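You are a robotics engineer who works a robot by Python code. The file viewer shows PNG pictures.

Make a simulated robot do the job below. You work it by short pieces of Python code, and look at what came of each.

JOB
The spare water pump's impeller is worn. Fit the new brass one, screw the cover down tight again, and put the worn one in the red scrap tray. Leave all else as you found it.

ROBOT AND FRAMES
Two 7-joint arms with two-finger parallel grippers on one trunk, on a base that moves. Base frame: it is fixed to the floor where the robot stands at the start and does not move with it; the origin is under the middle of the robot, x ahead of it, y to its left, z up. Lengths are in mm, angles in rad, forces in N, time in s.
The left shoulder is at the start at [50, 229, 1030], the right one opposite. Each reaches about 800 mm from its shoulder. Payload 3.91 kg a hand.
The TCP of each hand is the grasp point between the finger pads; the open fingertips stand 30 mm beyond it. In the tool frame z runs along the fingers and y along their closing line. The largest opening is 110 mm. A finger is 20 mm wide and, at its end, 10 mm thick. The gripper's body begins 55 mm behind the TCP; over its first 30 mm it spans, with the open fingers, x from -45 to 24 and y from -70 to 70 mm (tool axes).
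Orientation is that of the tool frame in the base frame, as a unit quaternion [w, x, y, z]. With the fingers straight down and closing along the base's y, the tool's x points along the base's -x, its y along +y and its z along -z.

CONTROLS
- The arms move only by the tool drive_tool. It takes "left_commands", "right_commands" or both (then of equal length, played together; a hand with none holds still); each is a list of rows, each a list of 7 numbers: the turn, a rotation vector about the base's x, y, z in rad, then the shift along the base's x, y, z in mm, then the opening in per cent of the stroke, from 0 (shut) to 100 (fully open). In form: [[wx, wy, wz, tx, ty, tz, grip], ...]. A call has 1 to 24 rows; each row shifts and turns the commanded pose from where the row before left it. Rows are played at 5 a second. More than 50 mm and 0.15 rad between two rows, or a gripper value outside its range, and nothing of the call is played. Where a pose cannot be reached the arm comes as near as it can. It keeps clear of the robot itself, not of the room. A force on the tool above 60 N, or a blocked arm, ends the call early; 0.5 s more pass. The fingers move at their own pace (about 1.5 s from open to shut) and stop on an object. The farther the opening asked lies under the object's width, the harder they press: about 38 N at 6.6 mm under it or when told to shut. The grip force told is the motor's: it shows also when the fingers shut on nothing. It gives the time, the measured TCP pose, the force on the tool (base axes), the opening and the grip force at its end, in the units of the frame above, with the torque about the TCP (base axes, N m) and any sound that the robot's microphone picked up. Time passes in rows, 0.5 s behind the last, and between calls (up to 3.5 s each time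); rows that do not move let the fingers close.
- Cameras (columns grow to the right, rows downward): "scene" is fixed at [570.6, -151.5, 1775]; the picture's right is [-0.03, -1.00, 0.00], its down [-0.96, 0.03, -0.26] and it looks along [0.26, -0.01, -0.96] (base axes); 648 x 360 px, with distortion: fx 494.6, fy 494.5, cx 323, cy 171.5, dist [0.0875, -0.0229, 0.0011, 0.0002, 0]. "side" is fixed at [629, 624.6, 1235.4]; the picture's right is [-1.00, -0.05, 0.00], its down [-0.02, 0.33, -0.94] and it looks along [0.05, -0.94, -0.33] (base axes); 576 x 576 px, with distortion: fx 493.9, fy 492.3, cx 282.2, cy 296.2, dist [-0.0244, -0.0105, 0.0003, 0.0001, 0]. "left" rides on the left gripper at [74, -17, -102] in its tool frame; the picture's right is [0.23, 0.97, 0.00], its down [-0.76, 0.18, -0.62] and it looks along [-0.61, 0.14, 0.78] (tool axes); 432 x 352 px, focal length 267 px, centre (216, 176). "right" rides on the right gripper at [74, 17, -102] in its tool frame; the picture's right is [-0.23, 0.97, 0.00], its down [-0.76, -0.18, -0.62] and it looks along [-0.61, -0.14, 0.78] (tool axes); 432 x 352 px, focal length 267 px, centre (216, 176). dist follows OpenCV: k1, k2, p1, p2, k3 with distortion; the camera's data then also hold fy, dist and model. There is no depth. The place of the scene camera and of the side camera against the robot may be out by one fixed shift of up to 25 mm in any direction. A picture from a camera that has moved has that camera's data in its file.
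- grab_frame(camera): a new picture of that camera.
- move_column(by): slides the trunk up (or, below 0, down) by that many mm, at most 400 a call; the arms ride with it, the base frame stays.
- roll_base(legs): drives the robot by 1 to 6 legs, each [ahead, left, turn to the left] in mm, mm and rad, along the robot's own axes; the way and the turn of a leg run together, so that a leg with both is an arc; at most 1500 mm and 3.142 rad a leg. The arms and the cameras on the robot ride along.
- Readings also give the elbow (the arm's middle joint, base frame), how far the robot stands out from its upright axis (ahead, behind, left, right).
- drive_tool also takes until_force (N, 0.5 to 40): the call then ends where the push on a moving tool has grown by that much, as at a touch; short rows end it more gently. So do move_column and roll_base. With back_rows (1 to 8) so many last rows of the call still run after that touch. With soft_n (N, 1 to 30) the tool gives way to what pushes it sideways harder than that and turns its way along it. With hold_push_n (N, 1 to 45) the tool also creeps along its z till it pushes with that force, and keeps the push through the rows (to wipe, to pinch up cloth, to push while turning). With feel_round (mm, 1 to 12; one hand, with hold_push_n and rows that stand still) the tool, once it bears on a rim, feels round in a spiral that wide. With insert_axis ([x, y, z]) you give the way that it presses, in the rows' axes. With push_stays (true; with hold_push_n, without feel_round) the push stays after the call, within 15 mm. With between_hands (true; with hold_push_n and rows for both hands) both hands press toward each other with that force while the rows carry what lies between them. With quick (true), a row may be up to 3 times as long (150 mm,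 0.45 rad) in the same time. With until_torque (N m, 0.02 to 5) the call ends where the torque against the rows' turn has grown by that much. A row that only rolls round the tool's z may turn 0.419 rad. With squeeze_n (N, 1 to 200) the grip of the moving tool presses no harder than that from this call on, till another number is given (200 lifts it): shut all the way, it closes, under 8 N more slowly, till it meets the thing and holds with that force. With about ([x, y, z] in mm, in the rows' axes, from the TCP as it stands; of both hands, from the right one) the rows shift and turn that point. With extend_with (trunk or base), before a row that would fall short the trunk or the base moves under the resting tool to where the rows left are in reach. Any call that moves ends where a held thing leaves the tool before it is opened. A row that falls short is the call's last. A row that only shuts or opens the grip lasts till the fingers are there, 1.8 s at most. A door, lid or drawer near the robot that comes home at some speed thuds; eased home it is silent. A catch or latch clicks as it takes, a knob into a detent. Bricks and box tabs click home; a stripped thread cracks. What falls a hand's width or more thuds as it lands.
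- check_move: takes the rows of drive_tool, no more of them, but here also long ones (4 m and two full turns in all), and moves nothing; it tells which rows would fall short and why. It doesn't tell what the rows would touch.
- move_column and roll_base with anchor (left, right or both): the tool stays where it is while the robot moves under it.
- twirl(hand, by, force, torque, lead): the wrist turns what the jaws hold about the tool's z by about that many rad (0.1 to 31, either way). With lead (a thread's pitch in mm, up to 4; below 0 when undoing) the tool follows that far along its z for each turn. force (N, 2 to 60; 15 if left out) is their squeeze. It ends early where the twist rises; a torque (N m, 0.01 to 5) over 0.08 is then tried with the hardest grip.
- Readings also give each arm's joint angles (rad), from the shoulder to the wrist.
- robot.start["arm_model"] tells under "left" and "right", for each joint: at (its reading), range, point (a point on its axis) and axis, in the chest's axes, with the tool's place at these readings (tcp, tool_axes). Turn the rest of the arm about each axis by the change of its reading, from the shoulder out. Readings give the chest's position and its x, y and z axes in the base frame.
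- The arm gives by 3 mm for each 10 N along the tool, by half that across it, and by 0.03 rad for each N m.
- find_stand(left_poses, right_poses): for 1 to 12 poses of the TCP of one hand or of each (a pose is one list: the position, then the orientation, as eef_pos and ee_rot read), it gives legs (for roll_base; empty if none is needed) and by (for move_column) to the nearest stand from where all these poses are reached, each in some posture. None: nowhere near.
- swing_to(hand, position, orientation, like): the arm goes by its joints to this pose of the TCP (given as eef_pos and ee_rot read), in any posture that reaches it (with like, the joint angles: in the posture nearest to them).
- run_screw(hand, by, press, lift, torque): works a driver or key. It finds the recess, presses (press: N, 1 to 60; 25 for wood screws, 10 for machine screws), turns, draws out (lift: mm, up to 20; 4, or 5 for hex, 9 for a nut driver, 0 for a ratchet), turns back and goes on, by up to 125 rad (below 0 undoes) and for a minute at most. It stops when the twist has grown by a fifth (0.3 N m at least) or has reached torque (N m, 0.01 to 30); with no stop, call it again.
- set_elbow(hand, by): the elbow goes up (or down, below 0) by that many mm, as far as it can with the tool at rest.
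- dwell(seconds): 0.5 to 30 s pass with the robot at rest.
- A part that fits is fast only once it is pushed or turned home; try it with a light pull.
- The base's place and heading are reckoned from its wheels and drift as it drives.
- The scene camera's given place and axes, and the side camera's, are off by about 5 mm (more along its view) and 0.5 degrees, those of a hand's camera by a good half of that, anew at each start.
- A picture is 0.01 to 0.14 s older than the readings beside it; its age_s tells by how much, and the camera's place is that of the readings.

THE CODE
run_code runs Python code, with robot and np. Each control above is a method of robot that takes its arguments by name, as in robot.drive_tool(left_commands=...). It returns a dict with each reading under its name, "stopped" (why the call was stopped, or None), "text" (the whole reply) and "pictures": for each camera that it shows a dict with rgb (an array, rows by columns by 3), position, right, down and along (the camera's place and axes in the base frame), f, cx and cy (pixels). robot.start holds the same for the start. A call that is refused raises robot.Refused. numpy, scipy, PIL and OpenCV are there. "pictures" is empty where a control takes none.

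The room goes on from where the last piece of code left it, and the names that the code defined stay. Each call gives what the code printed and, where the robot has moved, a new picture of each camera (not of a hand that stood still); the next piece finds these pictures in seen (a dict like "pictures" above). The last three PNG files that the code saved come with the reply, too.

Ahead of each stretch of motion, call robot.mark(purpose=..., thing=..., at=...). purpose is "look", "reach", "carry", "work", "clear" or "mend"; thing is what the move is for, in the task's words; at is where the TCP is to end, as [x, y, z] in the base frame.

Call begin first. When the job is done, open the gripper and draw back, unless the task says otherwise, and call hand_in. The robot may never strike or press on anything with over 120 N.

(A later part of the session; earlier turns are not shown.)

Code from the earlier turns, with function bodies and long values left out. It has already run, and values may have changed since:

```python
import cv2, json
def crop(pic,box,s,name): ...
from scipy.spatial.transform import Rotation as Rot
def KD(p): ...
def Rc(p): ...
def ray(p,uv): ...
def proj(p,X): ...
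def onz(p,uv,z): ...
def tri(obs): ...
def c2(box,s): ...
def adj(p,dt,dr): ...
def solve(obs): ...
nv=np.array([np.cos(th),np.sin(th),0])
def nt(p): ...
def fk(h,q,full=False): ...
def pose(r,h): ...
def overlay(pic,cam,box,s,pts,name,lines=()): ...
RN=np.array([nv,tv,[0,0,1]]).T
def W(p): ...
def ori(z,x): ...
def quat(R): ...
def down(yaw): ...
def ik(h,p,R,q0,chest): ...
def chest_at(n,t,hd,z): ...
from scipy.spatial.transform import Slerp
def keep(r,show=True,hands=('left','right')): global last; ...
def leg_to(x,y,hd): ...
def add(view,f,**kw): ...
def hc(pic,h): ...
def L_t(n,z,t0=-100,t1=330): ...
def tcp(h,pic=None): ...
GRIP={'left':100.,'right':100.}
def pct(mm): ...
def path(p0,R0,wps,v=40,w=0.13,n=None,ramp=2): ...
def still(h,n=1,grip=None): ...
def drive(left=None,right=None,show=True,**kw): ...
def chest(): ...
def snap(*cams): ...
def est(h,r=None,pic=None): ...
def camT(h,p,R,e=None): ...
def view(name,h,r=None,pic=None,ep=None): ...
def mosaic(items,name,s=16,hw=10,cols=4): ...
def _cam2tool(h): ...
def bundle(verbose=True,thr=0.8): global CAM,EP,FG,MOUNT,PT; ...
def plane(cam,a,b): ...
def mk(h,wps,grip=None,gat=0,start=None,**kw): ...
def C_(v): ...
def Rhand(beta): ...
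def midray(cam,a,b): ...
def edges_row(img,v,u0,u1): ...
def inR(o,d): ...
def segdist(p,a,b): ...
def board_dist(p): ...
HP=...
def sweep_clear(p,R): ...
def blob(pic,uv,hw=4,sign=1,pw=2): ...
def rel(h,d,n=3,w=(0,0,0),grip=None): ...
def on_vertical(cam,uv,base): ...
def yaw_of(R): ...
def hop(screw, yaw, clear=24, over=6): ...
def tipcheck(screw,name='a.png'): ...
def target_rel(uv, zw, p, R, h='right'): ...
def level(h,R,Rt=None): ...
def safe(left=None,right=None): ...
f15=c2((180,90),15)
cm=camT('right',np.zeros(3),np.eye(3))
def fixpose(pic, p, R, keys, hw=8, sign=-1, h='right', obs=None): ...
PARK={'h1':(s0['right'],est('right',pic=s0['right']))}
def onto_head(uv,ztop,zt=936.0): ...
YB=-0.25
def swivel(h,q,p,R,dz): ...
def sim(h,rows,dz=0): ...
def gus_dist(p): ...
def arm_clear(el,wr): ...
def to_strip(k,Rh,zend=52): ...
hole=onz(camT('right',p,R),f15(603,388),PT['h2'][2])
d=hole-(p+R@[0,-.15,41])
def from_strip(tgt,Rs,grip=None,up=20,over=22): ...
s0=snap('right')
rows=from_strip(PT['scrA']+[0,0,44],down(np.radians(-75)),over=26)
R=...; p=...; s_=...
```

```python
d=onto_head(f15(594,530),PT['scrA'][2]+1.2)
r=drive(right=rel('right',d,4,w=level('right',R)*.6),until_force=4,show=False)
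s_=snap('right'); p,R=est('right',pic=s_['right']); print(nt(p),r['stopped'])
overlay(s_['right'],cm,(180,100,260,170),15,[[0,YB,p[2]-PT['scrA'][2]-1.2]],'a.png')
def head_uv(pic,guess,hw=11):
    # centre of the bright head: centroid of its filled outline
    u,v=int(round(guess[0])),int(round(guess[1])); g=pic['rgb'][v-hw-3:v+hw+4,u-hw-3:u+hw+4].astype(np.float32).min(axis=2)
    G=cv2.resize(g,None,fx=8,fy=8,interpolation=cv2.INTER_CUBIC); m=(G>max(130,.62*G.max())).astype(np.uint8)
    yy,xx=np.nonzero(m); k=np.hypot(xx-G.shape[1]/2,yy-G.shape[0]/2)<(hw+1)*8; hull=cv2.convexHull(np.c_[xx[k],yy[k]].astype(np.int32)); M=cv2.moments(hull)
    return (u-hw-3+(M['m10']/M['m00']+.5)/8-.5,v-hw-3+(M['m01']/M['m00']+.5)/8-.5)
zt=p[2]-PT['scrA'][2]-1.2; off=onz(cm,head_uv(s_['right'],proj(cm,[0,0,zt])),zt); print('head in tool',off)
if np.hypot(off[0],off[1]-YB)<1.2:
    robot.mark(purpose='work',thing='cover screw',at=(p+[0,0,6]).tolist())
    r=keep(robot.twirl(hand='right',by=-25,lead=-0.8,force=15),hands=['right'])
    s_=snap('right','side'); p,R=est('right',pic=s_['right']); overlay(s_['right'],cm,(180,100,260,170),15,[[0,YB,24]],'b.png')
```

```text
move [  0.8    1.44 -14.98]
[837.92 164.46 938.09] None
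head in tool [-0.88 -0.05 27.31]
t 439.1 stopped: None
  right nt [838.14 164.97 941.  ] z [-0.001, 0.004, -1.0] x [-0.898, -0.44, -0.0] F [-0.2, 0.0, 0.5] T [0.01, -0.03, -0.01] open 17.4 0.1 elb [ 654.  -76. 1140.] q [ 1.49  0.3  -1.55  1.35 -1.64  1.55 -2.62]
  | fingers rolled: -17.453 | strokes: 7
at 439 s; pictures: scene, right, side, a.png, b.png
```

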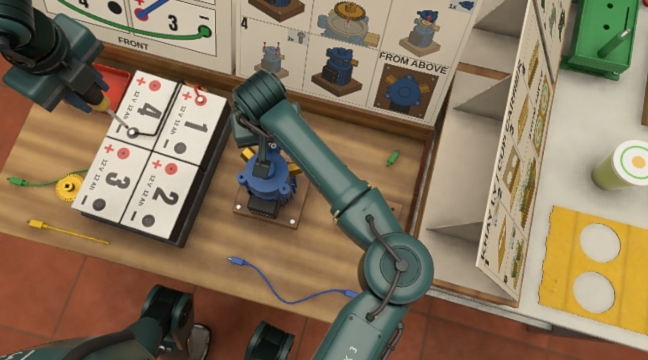

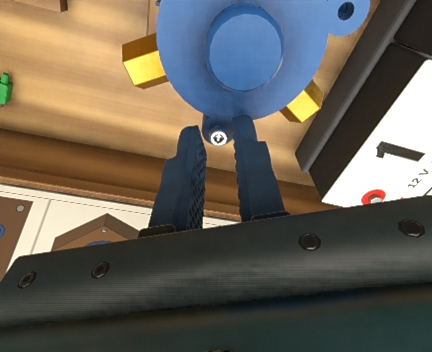

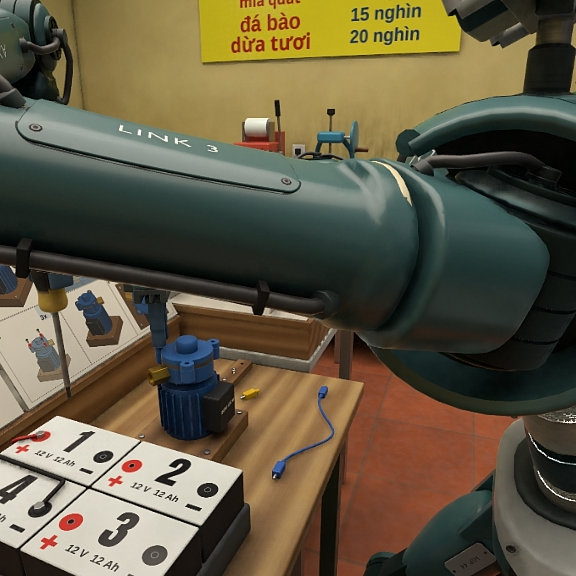

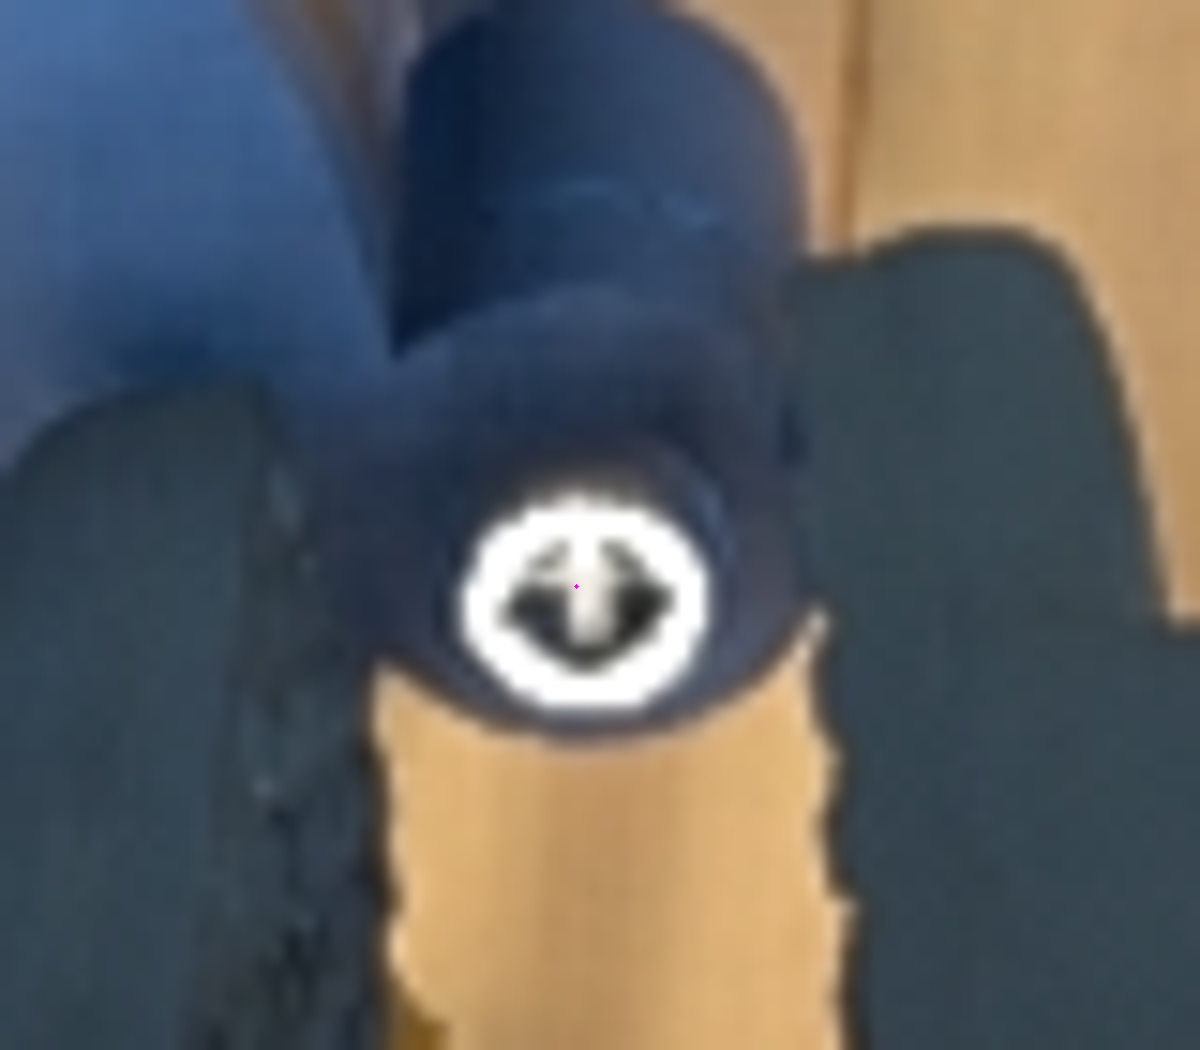

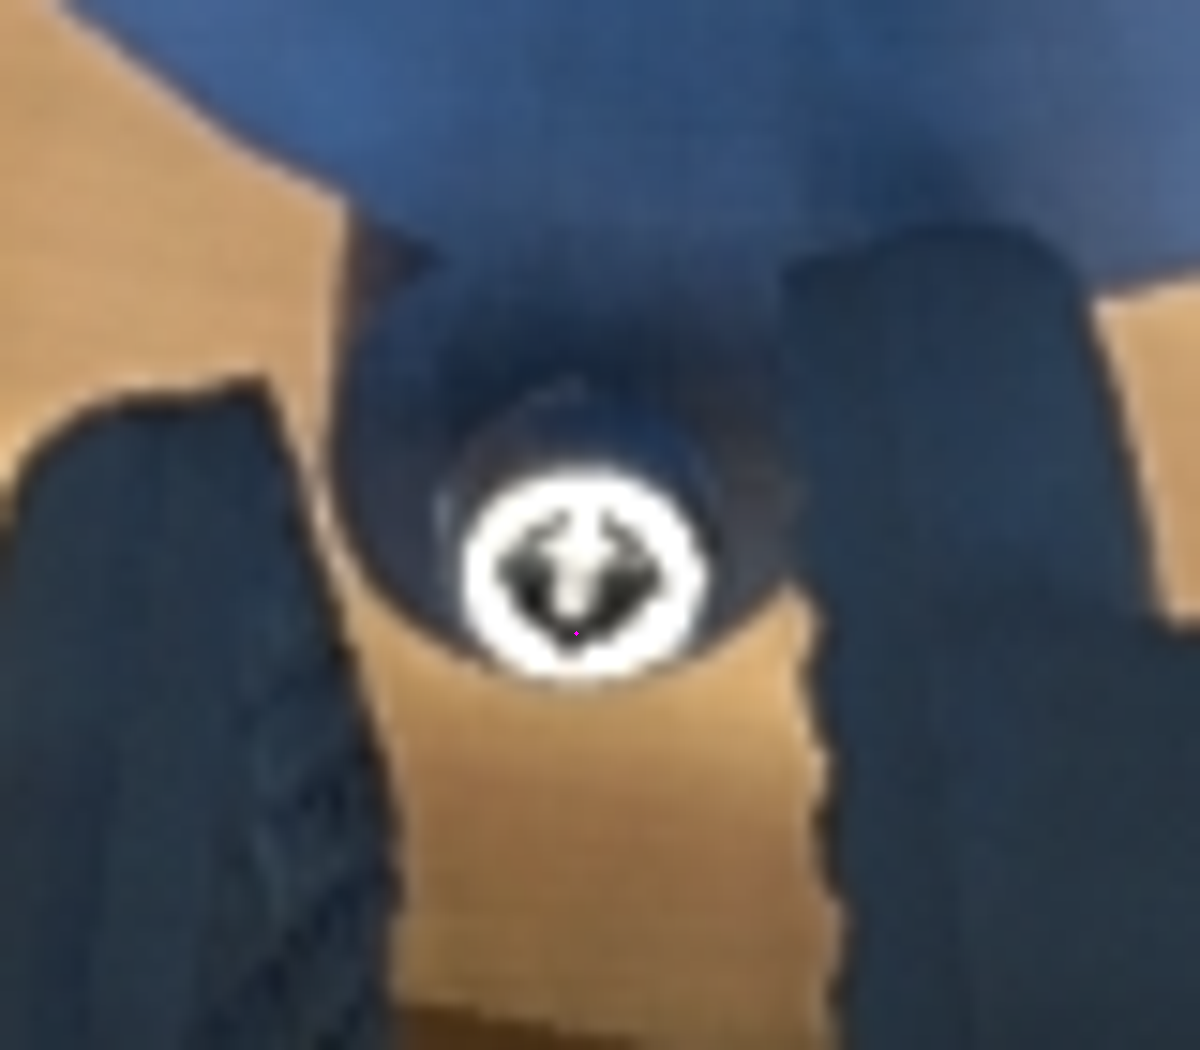

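```python
GRIP['right']=pct(17.4)
r=drive(right=rel('right',[0,0,-4],2),show=False,until_force=4)
r=keep(robot.twirl(hand='right',by=-15,lead=-0.8,force=15),hands=['right'])
s_=snap('right','side'); p,R=est('right',pic=s_['right']); overlay(s_['right'],cm,(180,100,260,170),15,[[0,YB,24]],'b.png')
```

```text
t 454.6 stopped: it has come off its thread and is still held
  right nt [837.48 163.   943.1 ] z [-0.005, 0.002, -1.0] x [-0.897, -0.441, 0.004] F [0.3, 0.8, -0.8] T [-0.01, 0.01, 0.03] open 9.4 17.9 elb [ 653.  -76. 1141.] q [ 1.5   0.3  -1.55  1.35 -1.64  1.56 -2.62]
  | fingers rolled: -3.142 | strokes: 2 | stopped: it has come off its thread and is still held
at 455 s; pictures: scene, right, side, b.png
```

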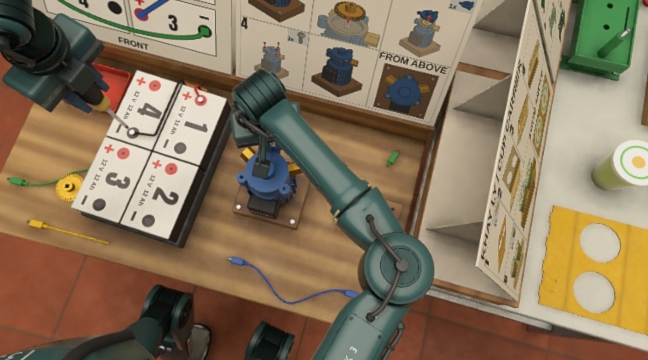

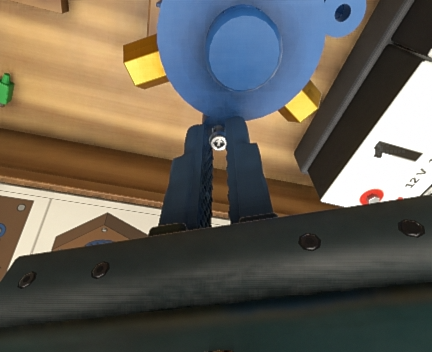

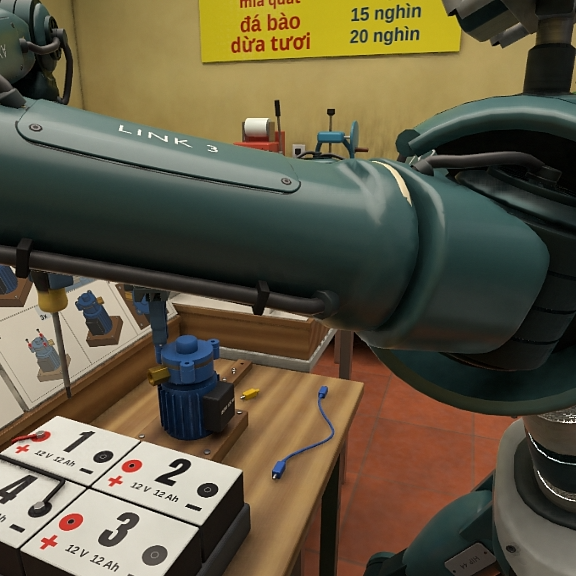

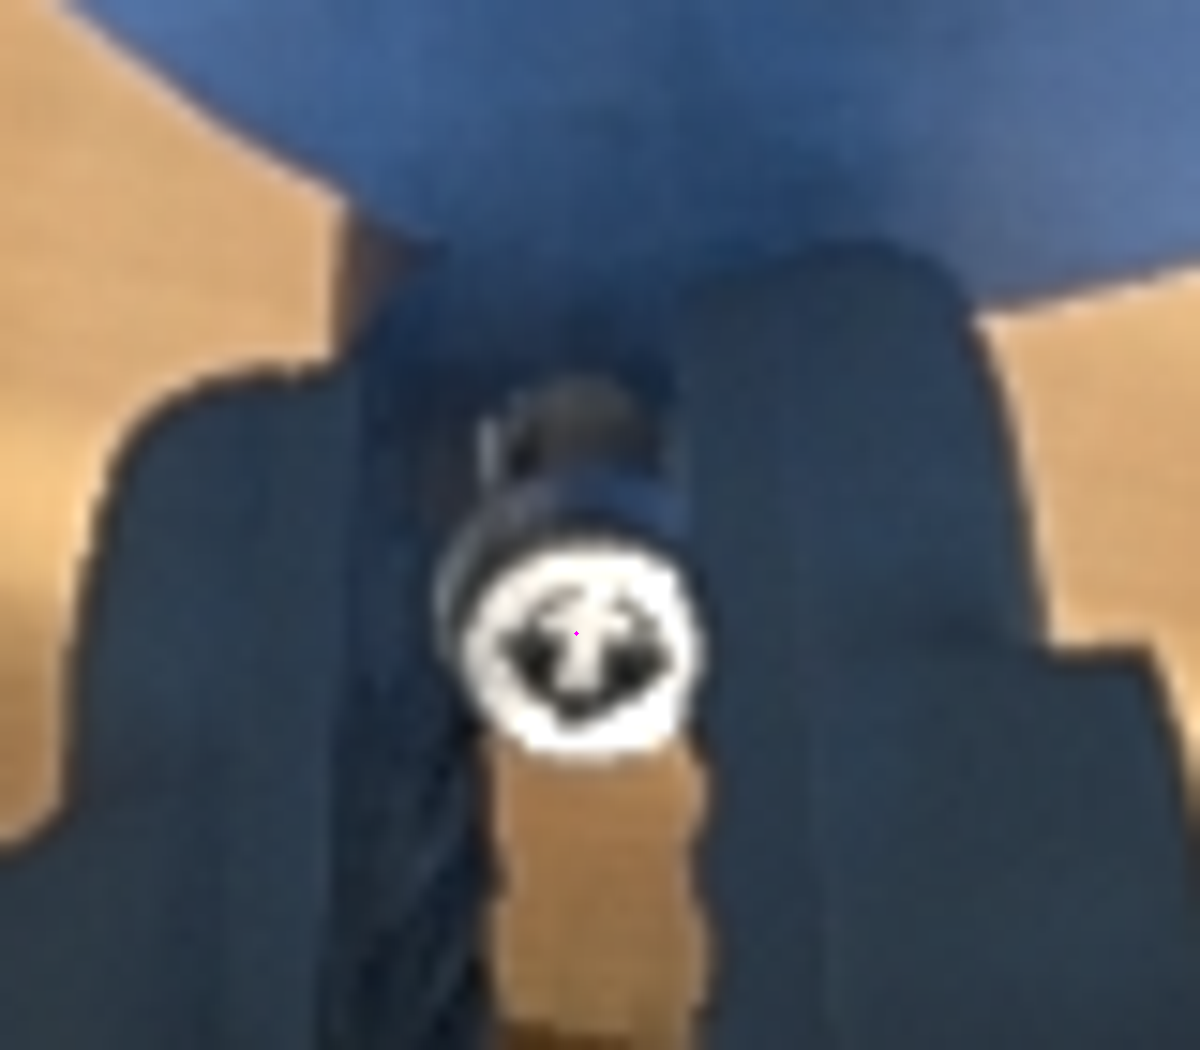

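```python
GRIP['right']=0.
R3h=Rot.from_rotvec(-nv*np.radians(3)).as_matrix()@down(np.radians(-90)); print(RN.T@R3h)
rows=to_strip('h3',R3h,54); print(len(rows),sim('right',rows))
def hand_box_clear(rows,h='right'):
    p,R=est(h); m=1e9
    for row in rows:
        p=p+row[3:6]; R=Rot.from_rotvec(row[:3]).as_matrix()@R
        for v in list(HP)+[(-45,15,-60),(-45,-15,-60)]:
            x=nt(p+R@np.array(v,float)); m=min(m,np.hypot(max(0,x[1]+136),max(0,x[2]-853)))
    return m
print('hand to box',hand_box_clear(rows))
if safe(right=rows):
    robot.mark(purpose='carry',thing='cover screw',at=(PT['h3']+[0,0,32]).tolist())
    r=drive(right=rows)
    s_=snap('right','side','scene'); p,R=est('right',pic=s_['right'])
    overlay(s_['right'],camT('right',p,R),(180,90,260,160),15,[PT['h3'],p+R@[0,YB,24],p+R@[0,YB,41]],'a.png'); crop(s_['scene'],(340,130,540,360),5,'b.png')
```

```text
[[-0.    1.    0.  ]
 [ 1.    0.   -0.05]
 [-0.05 -0.   -1.  ]]
21 min clearance to board 16, ik err 0.0, elbow [ 559. -205. 1088.] q [ 1.25  0.81 -1.6   1.39 -1.79  1.31 -1.02]
hand to box 20.538625806800408
t 459.1 stopped: None
  right nt [815.18 -84.89 808.  ] z [-0.002, -0.056, -0.998] x [-0.004, 0.998, -0.056] F [0.2, 0.7, -0.3] T [-0.02, 0.01, 0.01] open 9.6 37.3 elb [ 558. -203. 1085.] q [ 1.24  0.8  -1.58  1.39 -1.81  1.32 -1.02]
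  | right joints allow a turn about the tool's z of: [4.014, -1.92]
at 459 s; pictures: scene, right, side, a.png, b.png
```

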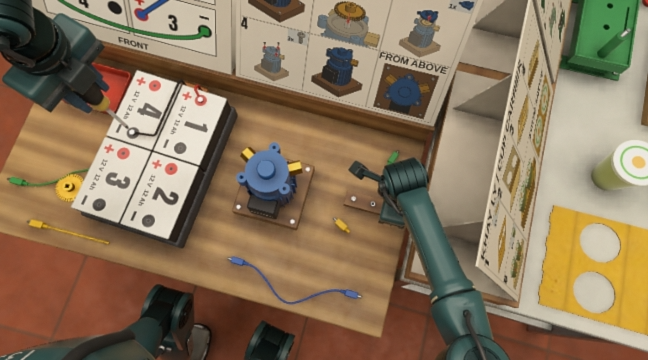

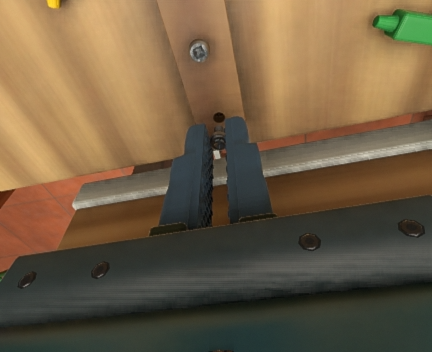

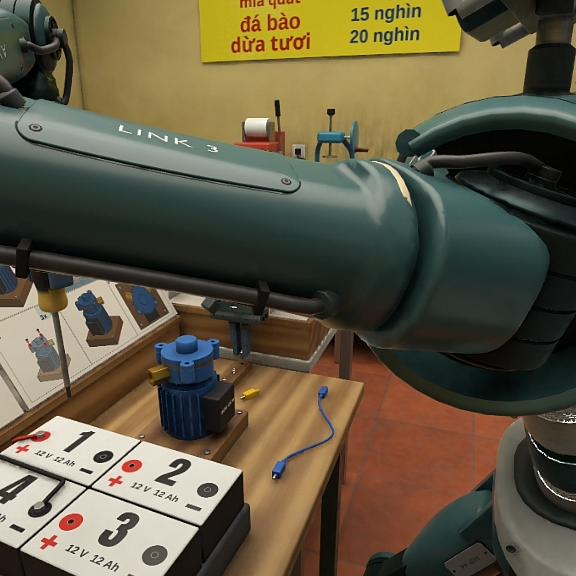

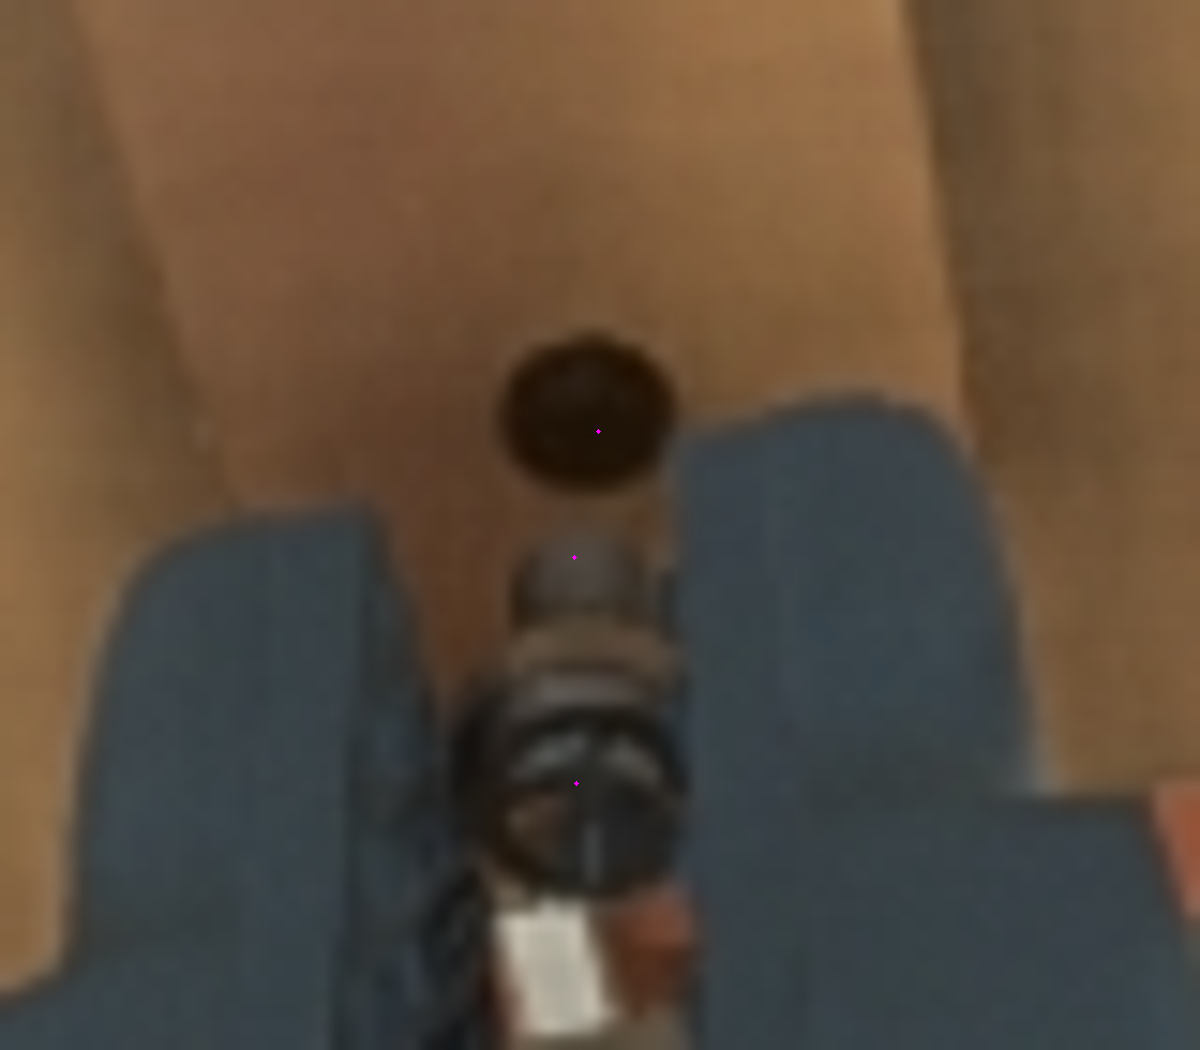

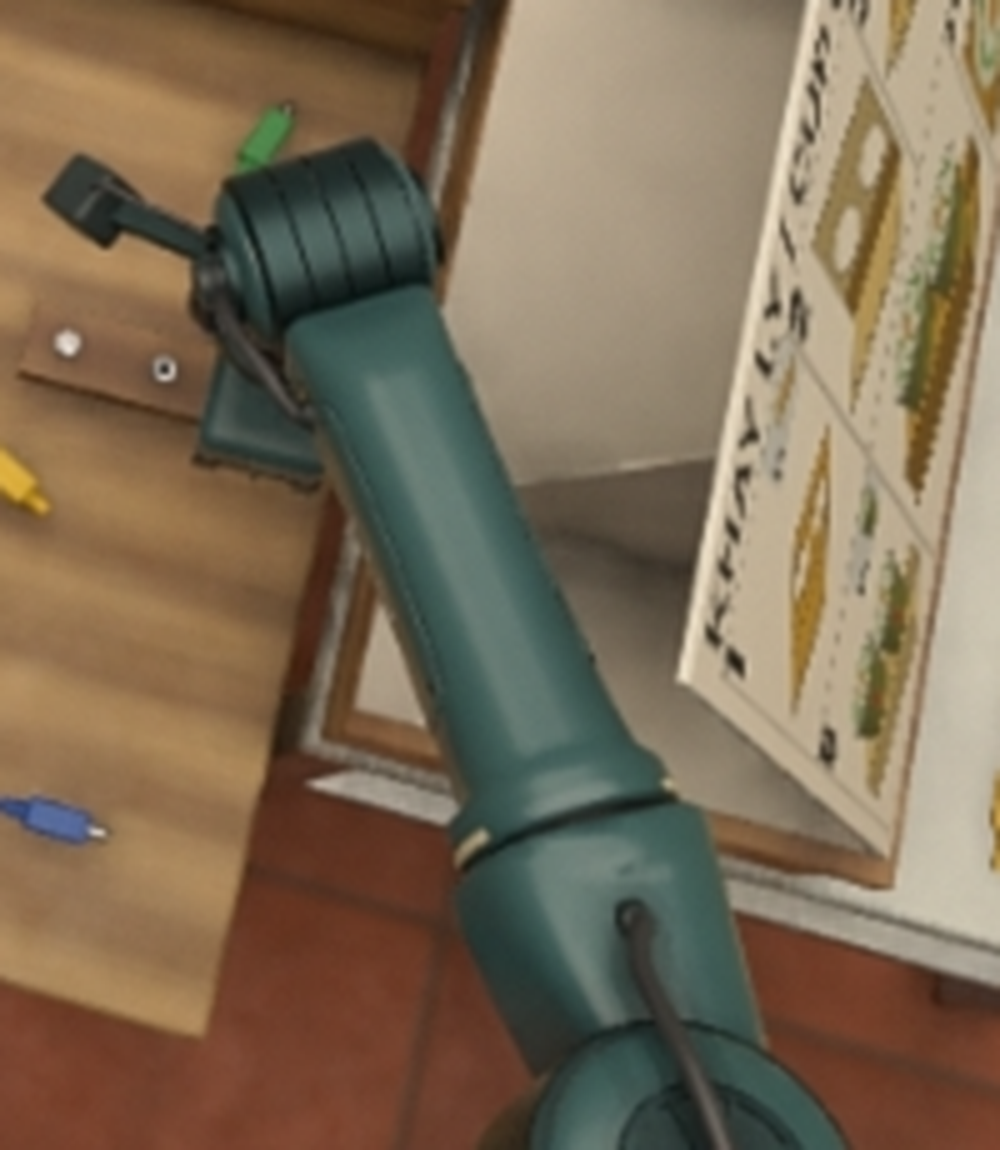

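```python
hole=onz(camT('right',p,R),f15(588,415),PT['h3'][2]); d=hole-(p+R@[-.2,-.1,37]); print(nt(d))
rows=rel('right',[d[0]*.85,d[1]*.85,-9],3)+[[0,0,0,0,0,-2.2,0.]]*5+[[0,0,0,0,0,-1,0.]]
r=drive(right=rows,until_force=4)
s_=snap('right'); p,R=est('right',pic=s_['right']); print(nt(p))
overlay(s_['right'],camT('right',p,R),(180,100,260,170),15,[PT['h3'],p+R@[0,YB,24]],'a.png')
```

```text
[  0.5   -0.55 -15.87]
t 461.1 stopped: stopped in row 7 (right hand): the force on the tool changed by as much as was asked; the commanded pose now lies on the row's line, as far along as the tool got
  right nt [815.68 -86.52 795.5 ] z [-0.002, -0.056, -0.998] x [-0.004, 0.998, -0.056] F [0.8, 0.3, 0.9] T [0.0, -0.01, -0.01] open 9.6 38.1 elb [ 561. -203. 1079.] q [ 1.22  0.79 -1.58  1.36 -1.82  1.29 -1.04]
  | right joints allow a turn about the tool's z of: [4.014, -1.92] | stopped in row 7 (right hand): the force on the tool changed by as much as was asked; the commanded pose now lies on the row's line, as far along as the tool got
[816.34 -86.92 795.83]
at 461 s; pictures: scene, right, side, a.png
```

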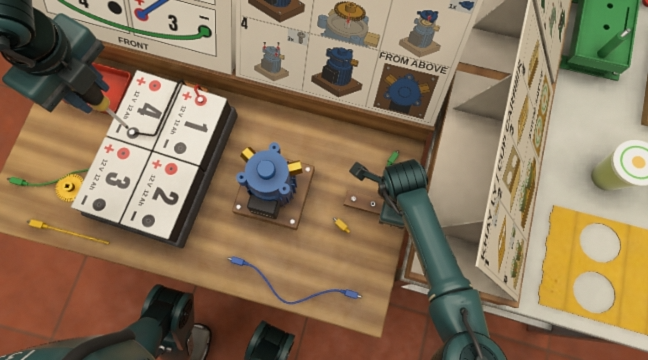

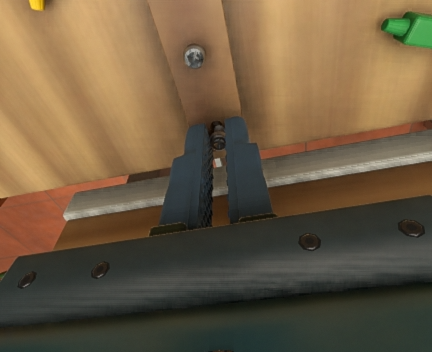

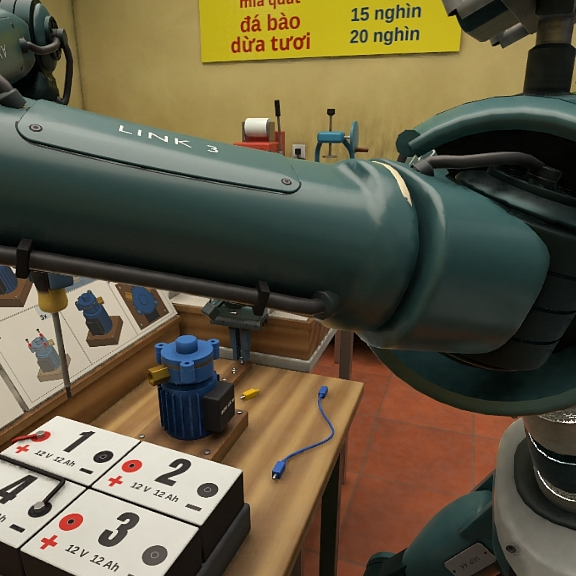

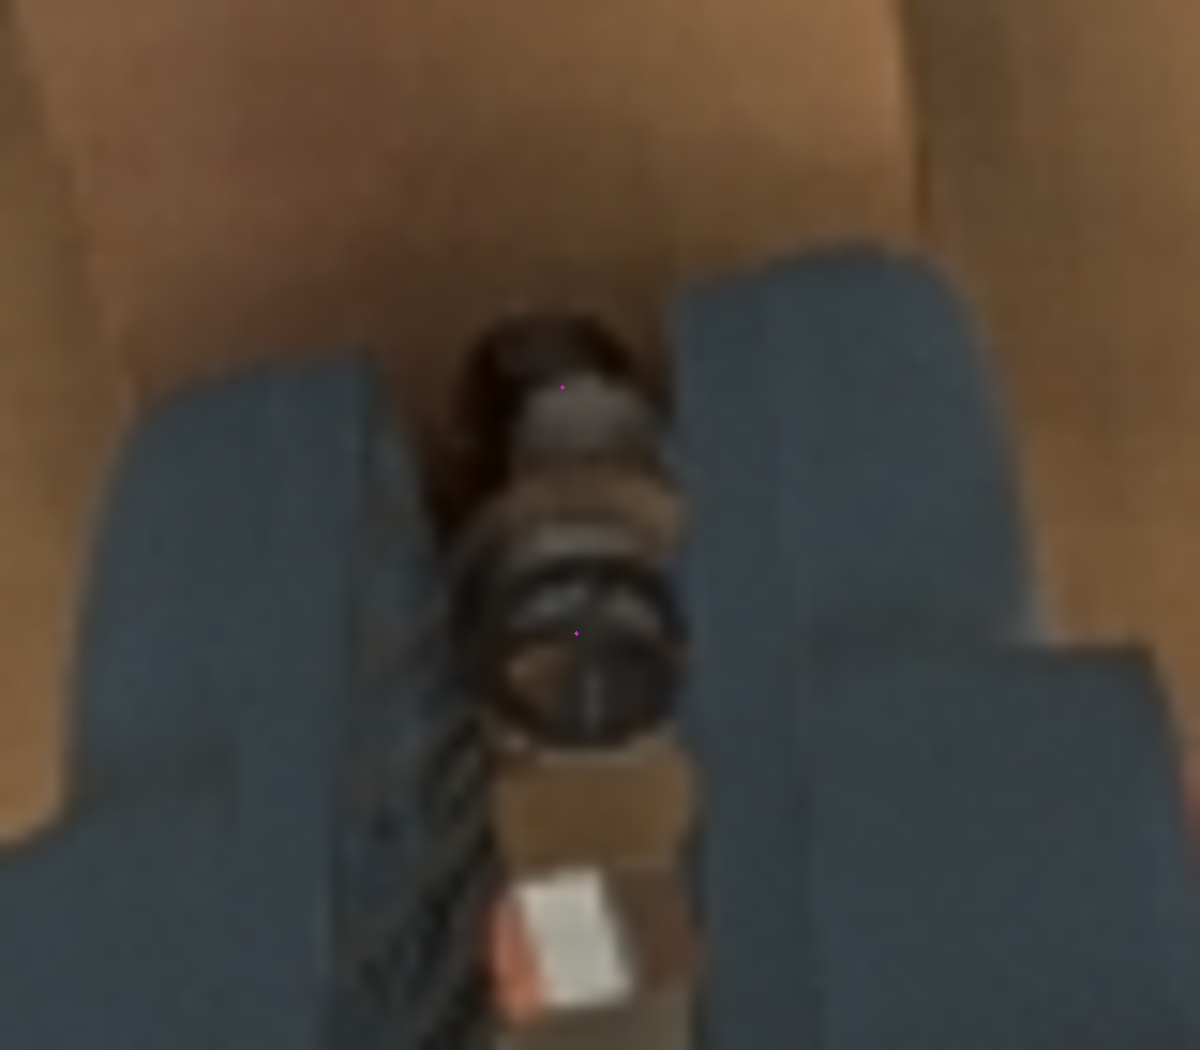

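```python
f15b=c2((180,100),15)
a=onz(cm,f15b(548,398),40.3); b=onz(cm,f15b(585,433),40.3); d=R@(a-b); print(nt(d))
robot.mark(purpose='mend',thing='cover screw',at=(PT['h3']+[0,0,32]).tolist())
r=drive(right=rel('right',[d[0]*.9,d[1]*.9,1.2],1))
s_=snap('right'); p,R=est('right',pic=s_['right']); print(nt(p))
overlay(s_['right'],camT('right',p,R),(180,100,260,170),15,[PT['h3'],p+R@[0,YB,24]],'a.png')
```

```text
[-1.09  1.83 -0.1 ]
t 461.8 stopped: None
  right nt [815.68 -85.16 797.2 ] z [0.0, -0.057, -0.998] x [-0.005, 0.998, -0.057] F [0.6, 0.1, -0.2] T [-0.03, 0.0, 0.0] open 9.6 37.6 elb [ 558. -201. 1082.] q [ 1.22  0.79 -1.58  1.37 -1.82  1.3  -1.03]
  | right joints allow a turn about the tool's z of: [4.014, -1.92]
[814.87 -84.84 796.95]
at 462 s; pictures: scene, side, a.png
```

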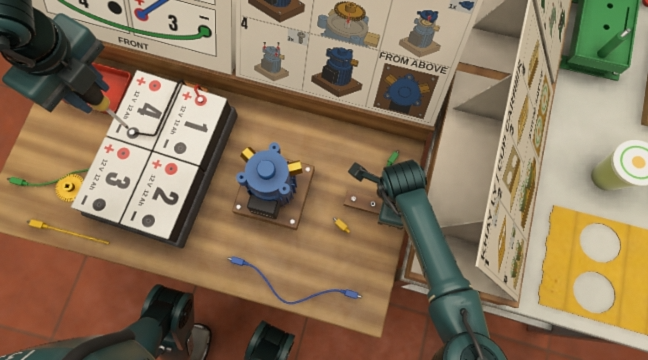

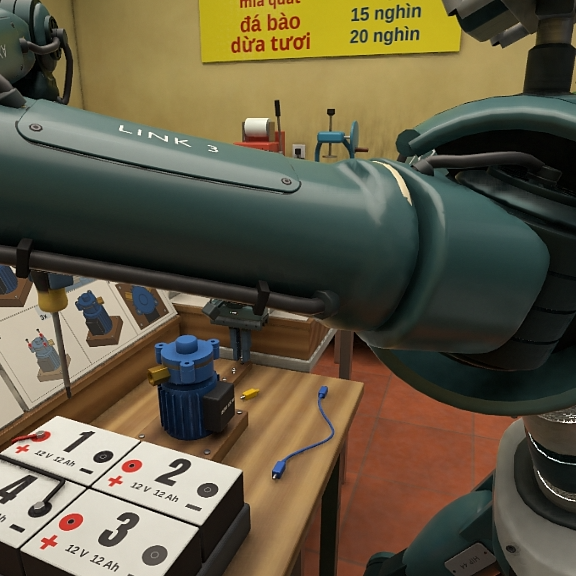

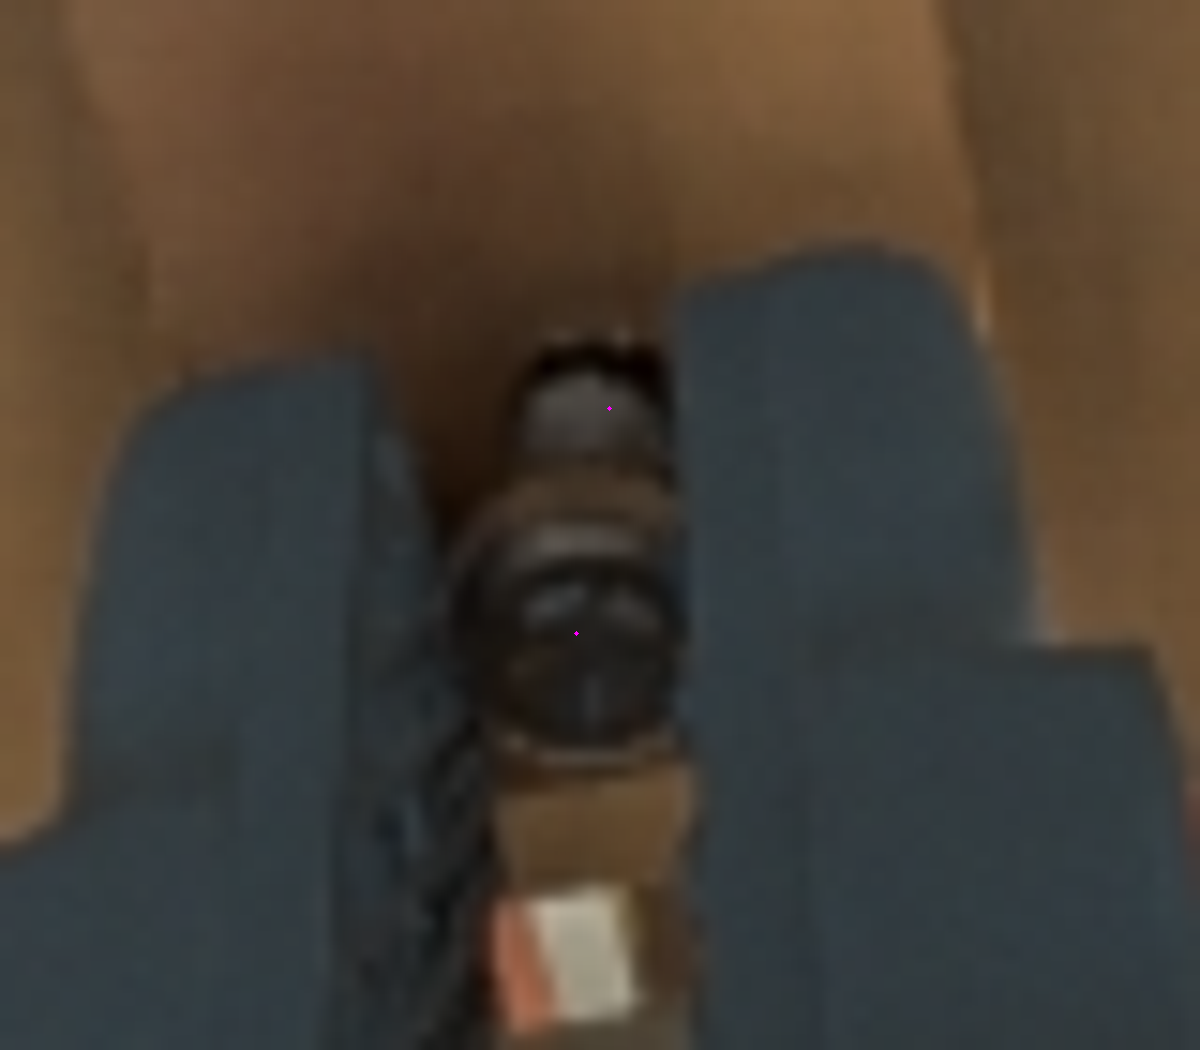

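```python
robot.mark(purpose='carry',thing='cover screw',at=(PT['h3']+[0,0,32]).tolist())
r=drive(right=[[0,0,0]+list(R[:,2]*.5+[0,0,-1.5])+[0.]]*5,until_force=4)
s_=snap('right'); p,R=est('right',pic=s_['right']); print(nt(p))
overlay(s_['right'],camT('right',p,R),(180,100,260,170),15,[PT['h3'],p+R@[0,YB,24]],'a.png')
```

```text
t 463.0 stopped: None
  right nt [814.89 -82.89 788.4 ] z [0.002, -0.058, -0.998] x [-0.004, 0.998, -0.058] F [-0.5, -0.3, 0.0] T [-0.05, -0.02, 0.02] open 9.6 38.3 elb [ 562. -198. 1078.] q [ 1.2   0.78 -1.59  1.35 -1.83  1.28 -1.03]
  | right joints allow a turn about the tool's z of: [4.014, -1.92]
[815.25 -83.97 788.05]
at 463 s; pictures: scene, right, side, a.png
```

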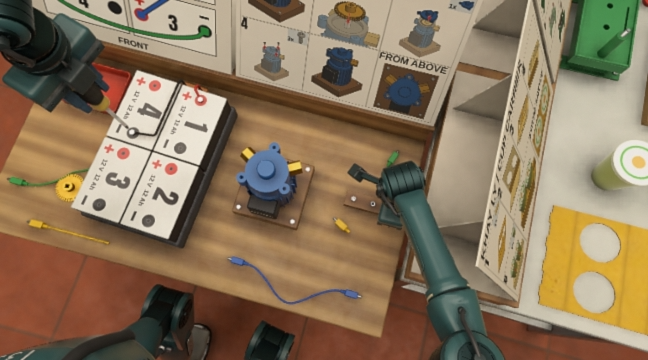

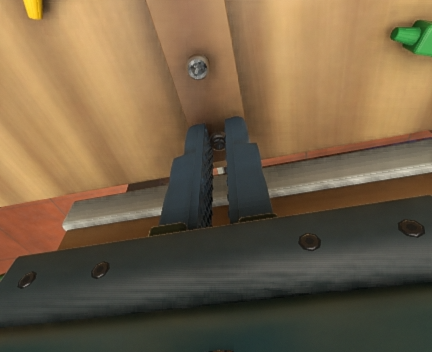

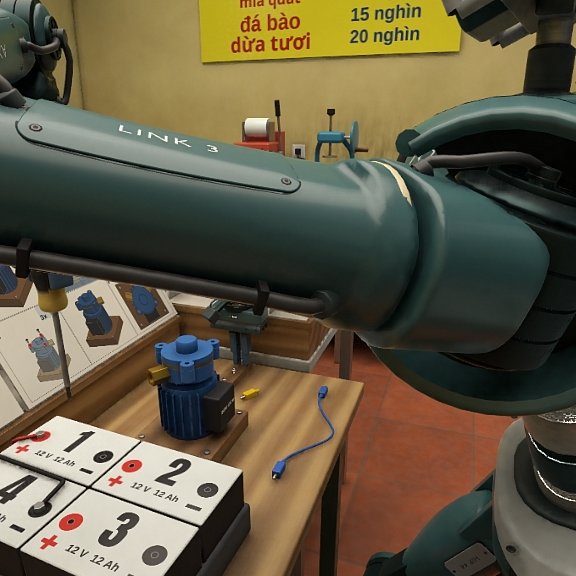

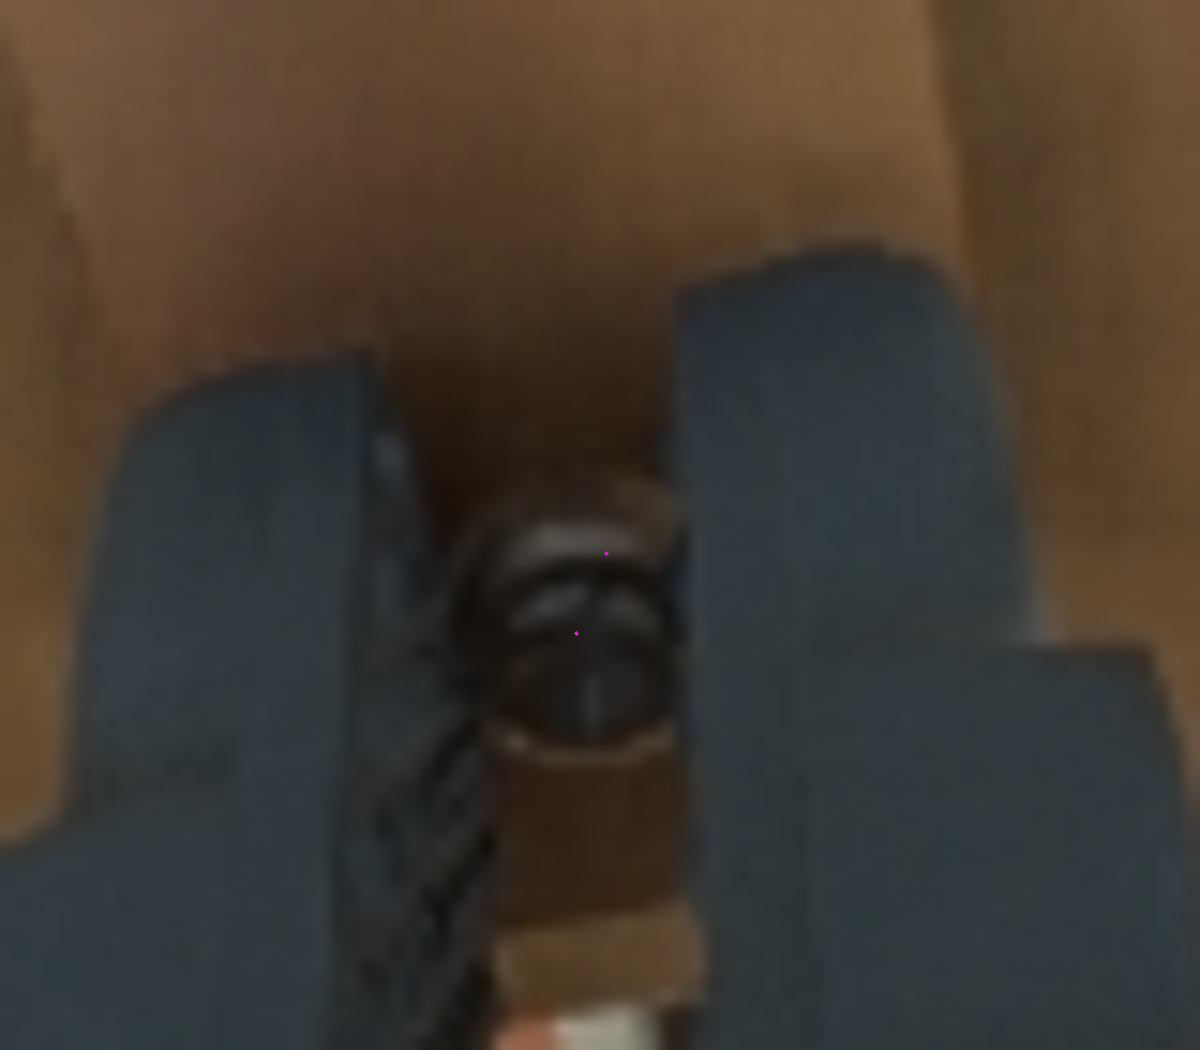

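```python
robot.mark(purpose='clear',thing='cover screw',at=(p+[0,0,30]).tolist())
r=drive(right=still('right',1,pct(18)),show=False)
s0=snap('right'); PARK['h3']=(s0['right'],est('right',pic=s0['right']))
overlay(s0['right'],cm,(180,100,260,170),15,[[0,YB,24]],'a.png')
CEN=(PT['scrA']+PT['scrB']+PT['scrC'])/3; print(nt(CEN),nt(PT['knob']))
RK=down(np.radians(-75)); tgt=np.r_[CEN[:2],968]
rows=from_strip(tgt,RK,over=16,grip=pct(46))
for i in range(3): rows[i][6]=pct(18)
print(len(rows),sim('right',rows),hand_box_clear(rows))
if safe(right=rows):
    robot.mark(purpose='reach',thing='cover',at=np.r_[CEN[:2],937.5].tolist())
    r=drive(right=rows)
    s_=snap('right','side'); p,R=est('right',pic=s_['right'])
    HOLES={k:np.r_[PT[k][:2],905.4] for k in('scrA','scrB','scrC')}
    overlay(s_['right'],camT('right',p,R),(120,20,320,200),6,[PT['knob']]+list(HOLES.values()),'b.png'); crop(s_['side'],(145,300,275,400),8,'c.png')
```

```text
[790.69 163.8  909.6 ] [790.1  164.02 924.6 ]
13 min clearance to board 18, ik err 0.0, elbow [ 645.  -99. 1139.] q [ 1.49  0.38 -1.47  1.6  -1.64  1.64 -0.7 ] 10.153377104302965
t 467.5 stopped: None
  right nt [790.   164.14 967.7 ] z [-0.005, -0.002, -1.0] x [-0.261, 0.965, -0.0] F [-0.6, 0.3, -0.4] T [-0.01, -0.01, 0.02] open 46.7 0.1 elb [ 646.  -97. 1137.] q [ 1.48  0.38 -1.46  1.59 -1.65  1.65 -0.71]
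  | right joints allow a turn about the tool's z of: [3.665, -2.269]
at 468 s; pictures: scene, right, side, a.png, b.png, c.png
```

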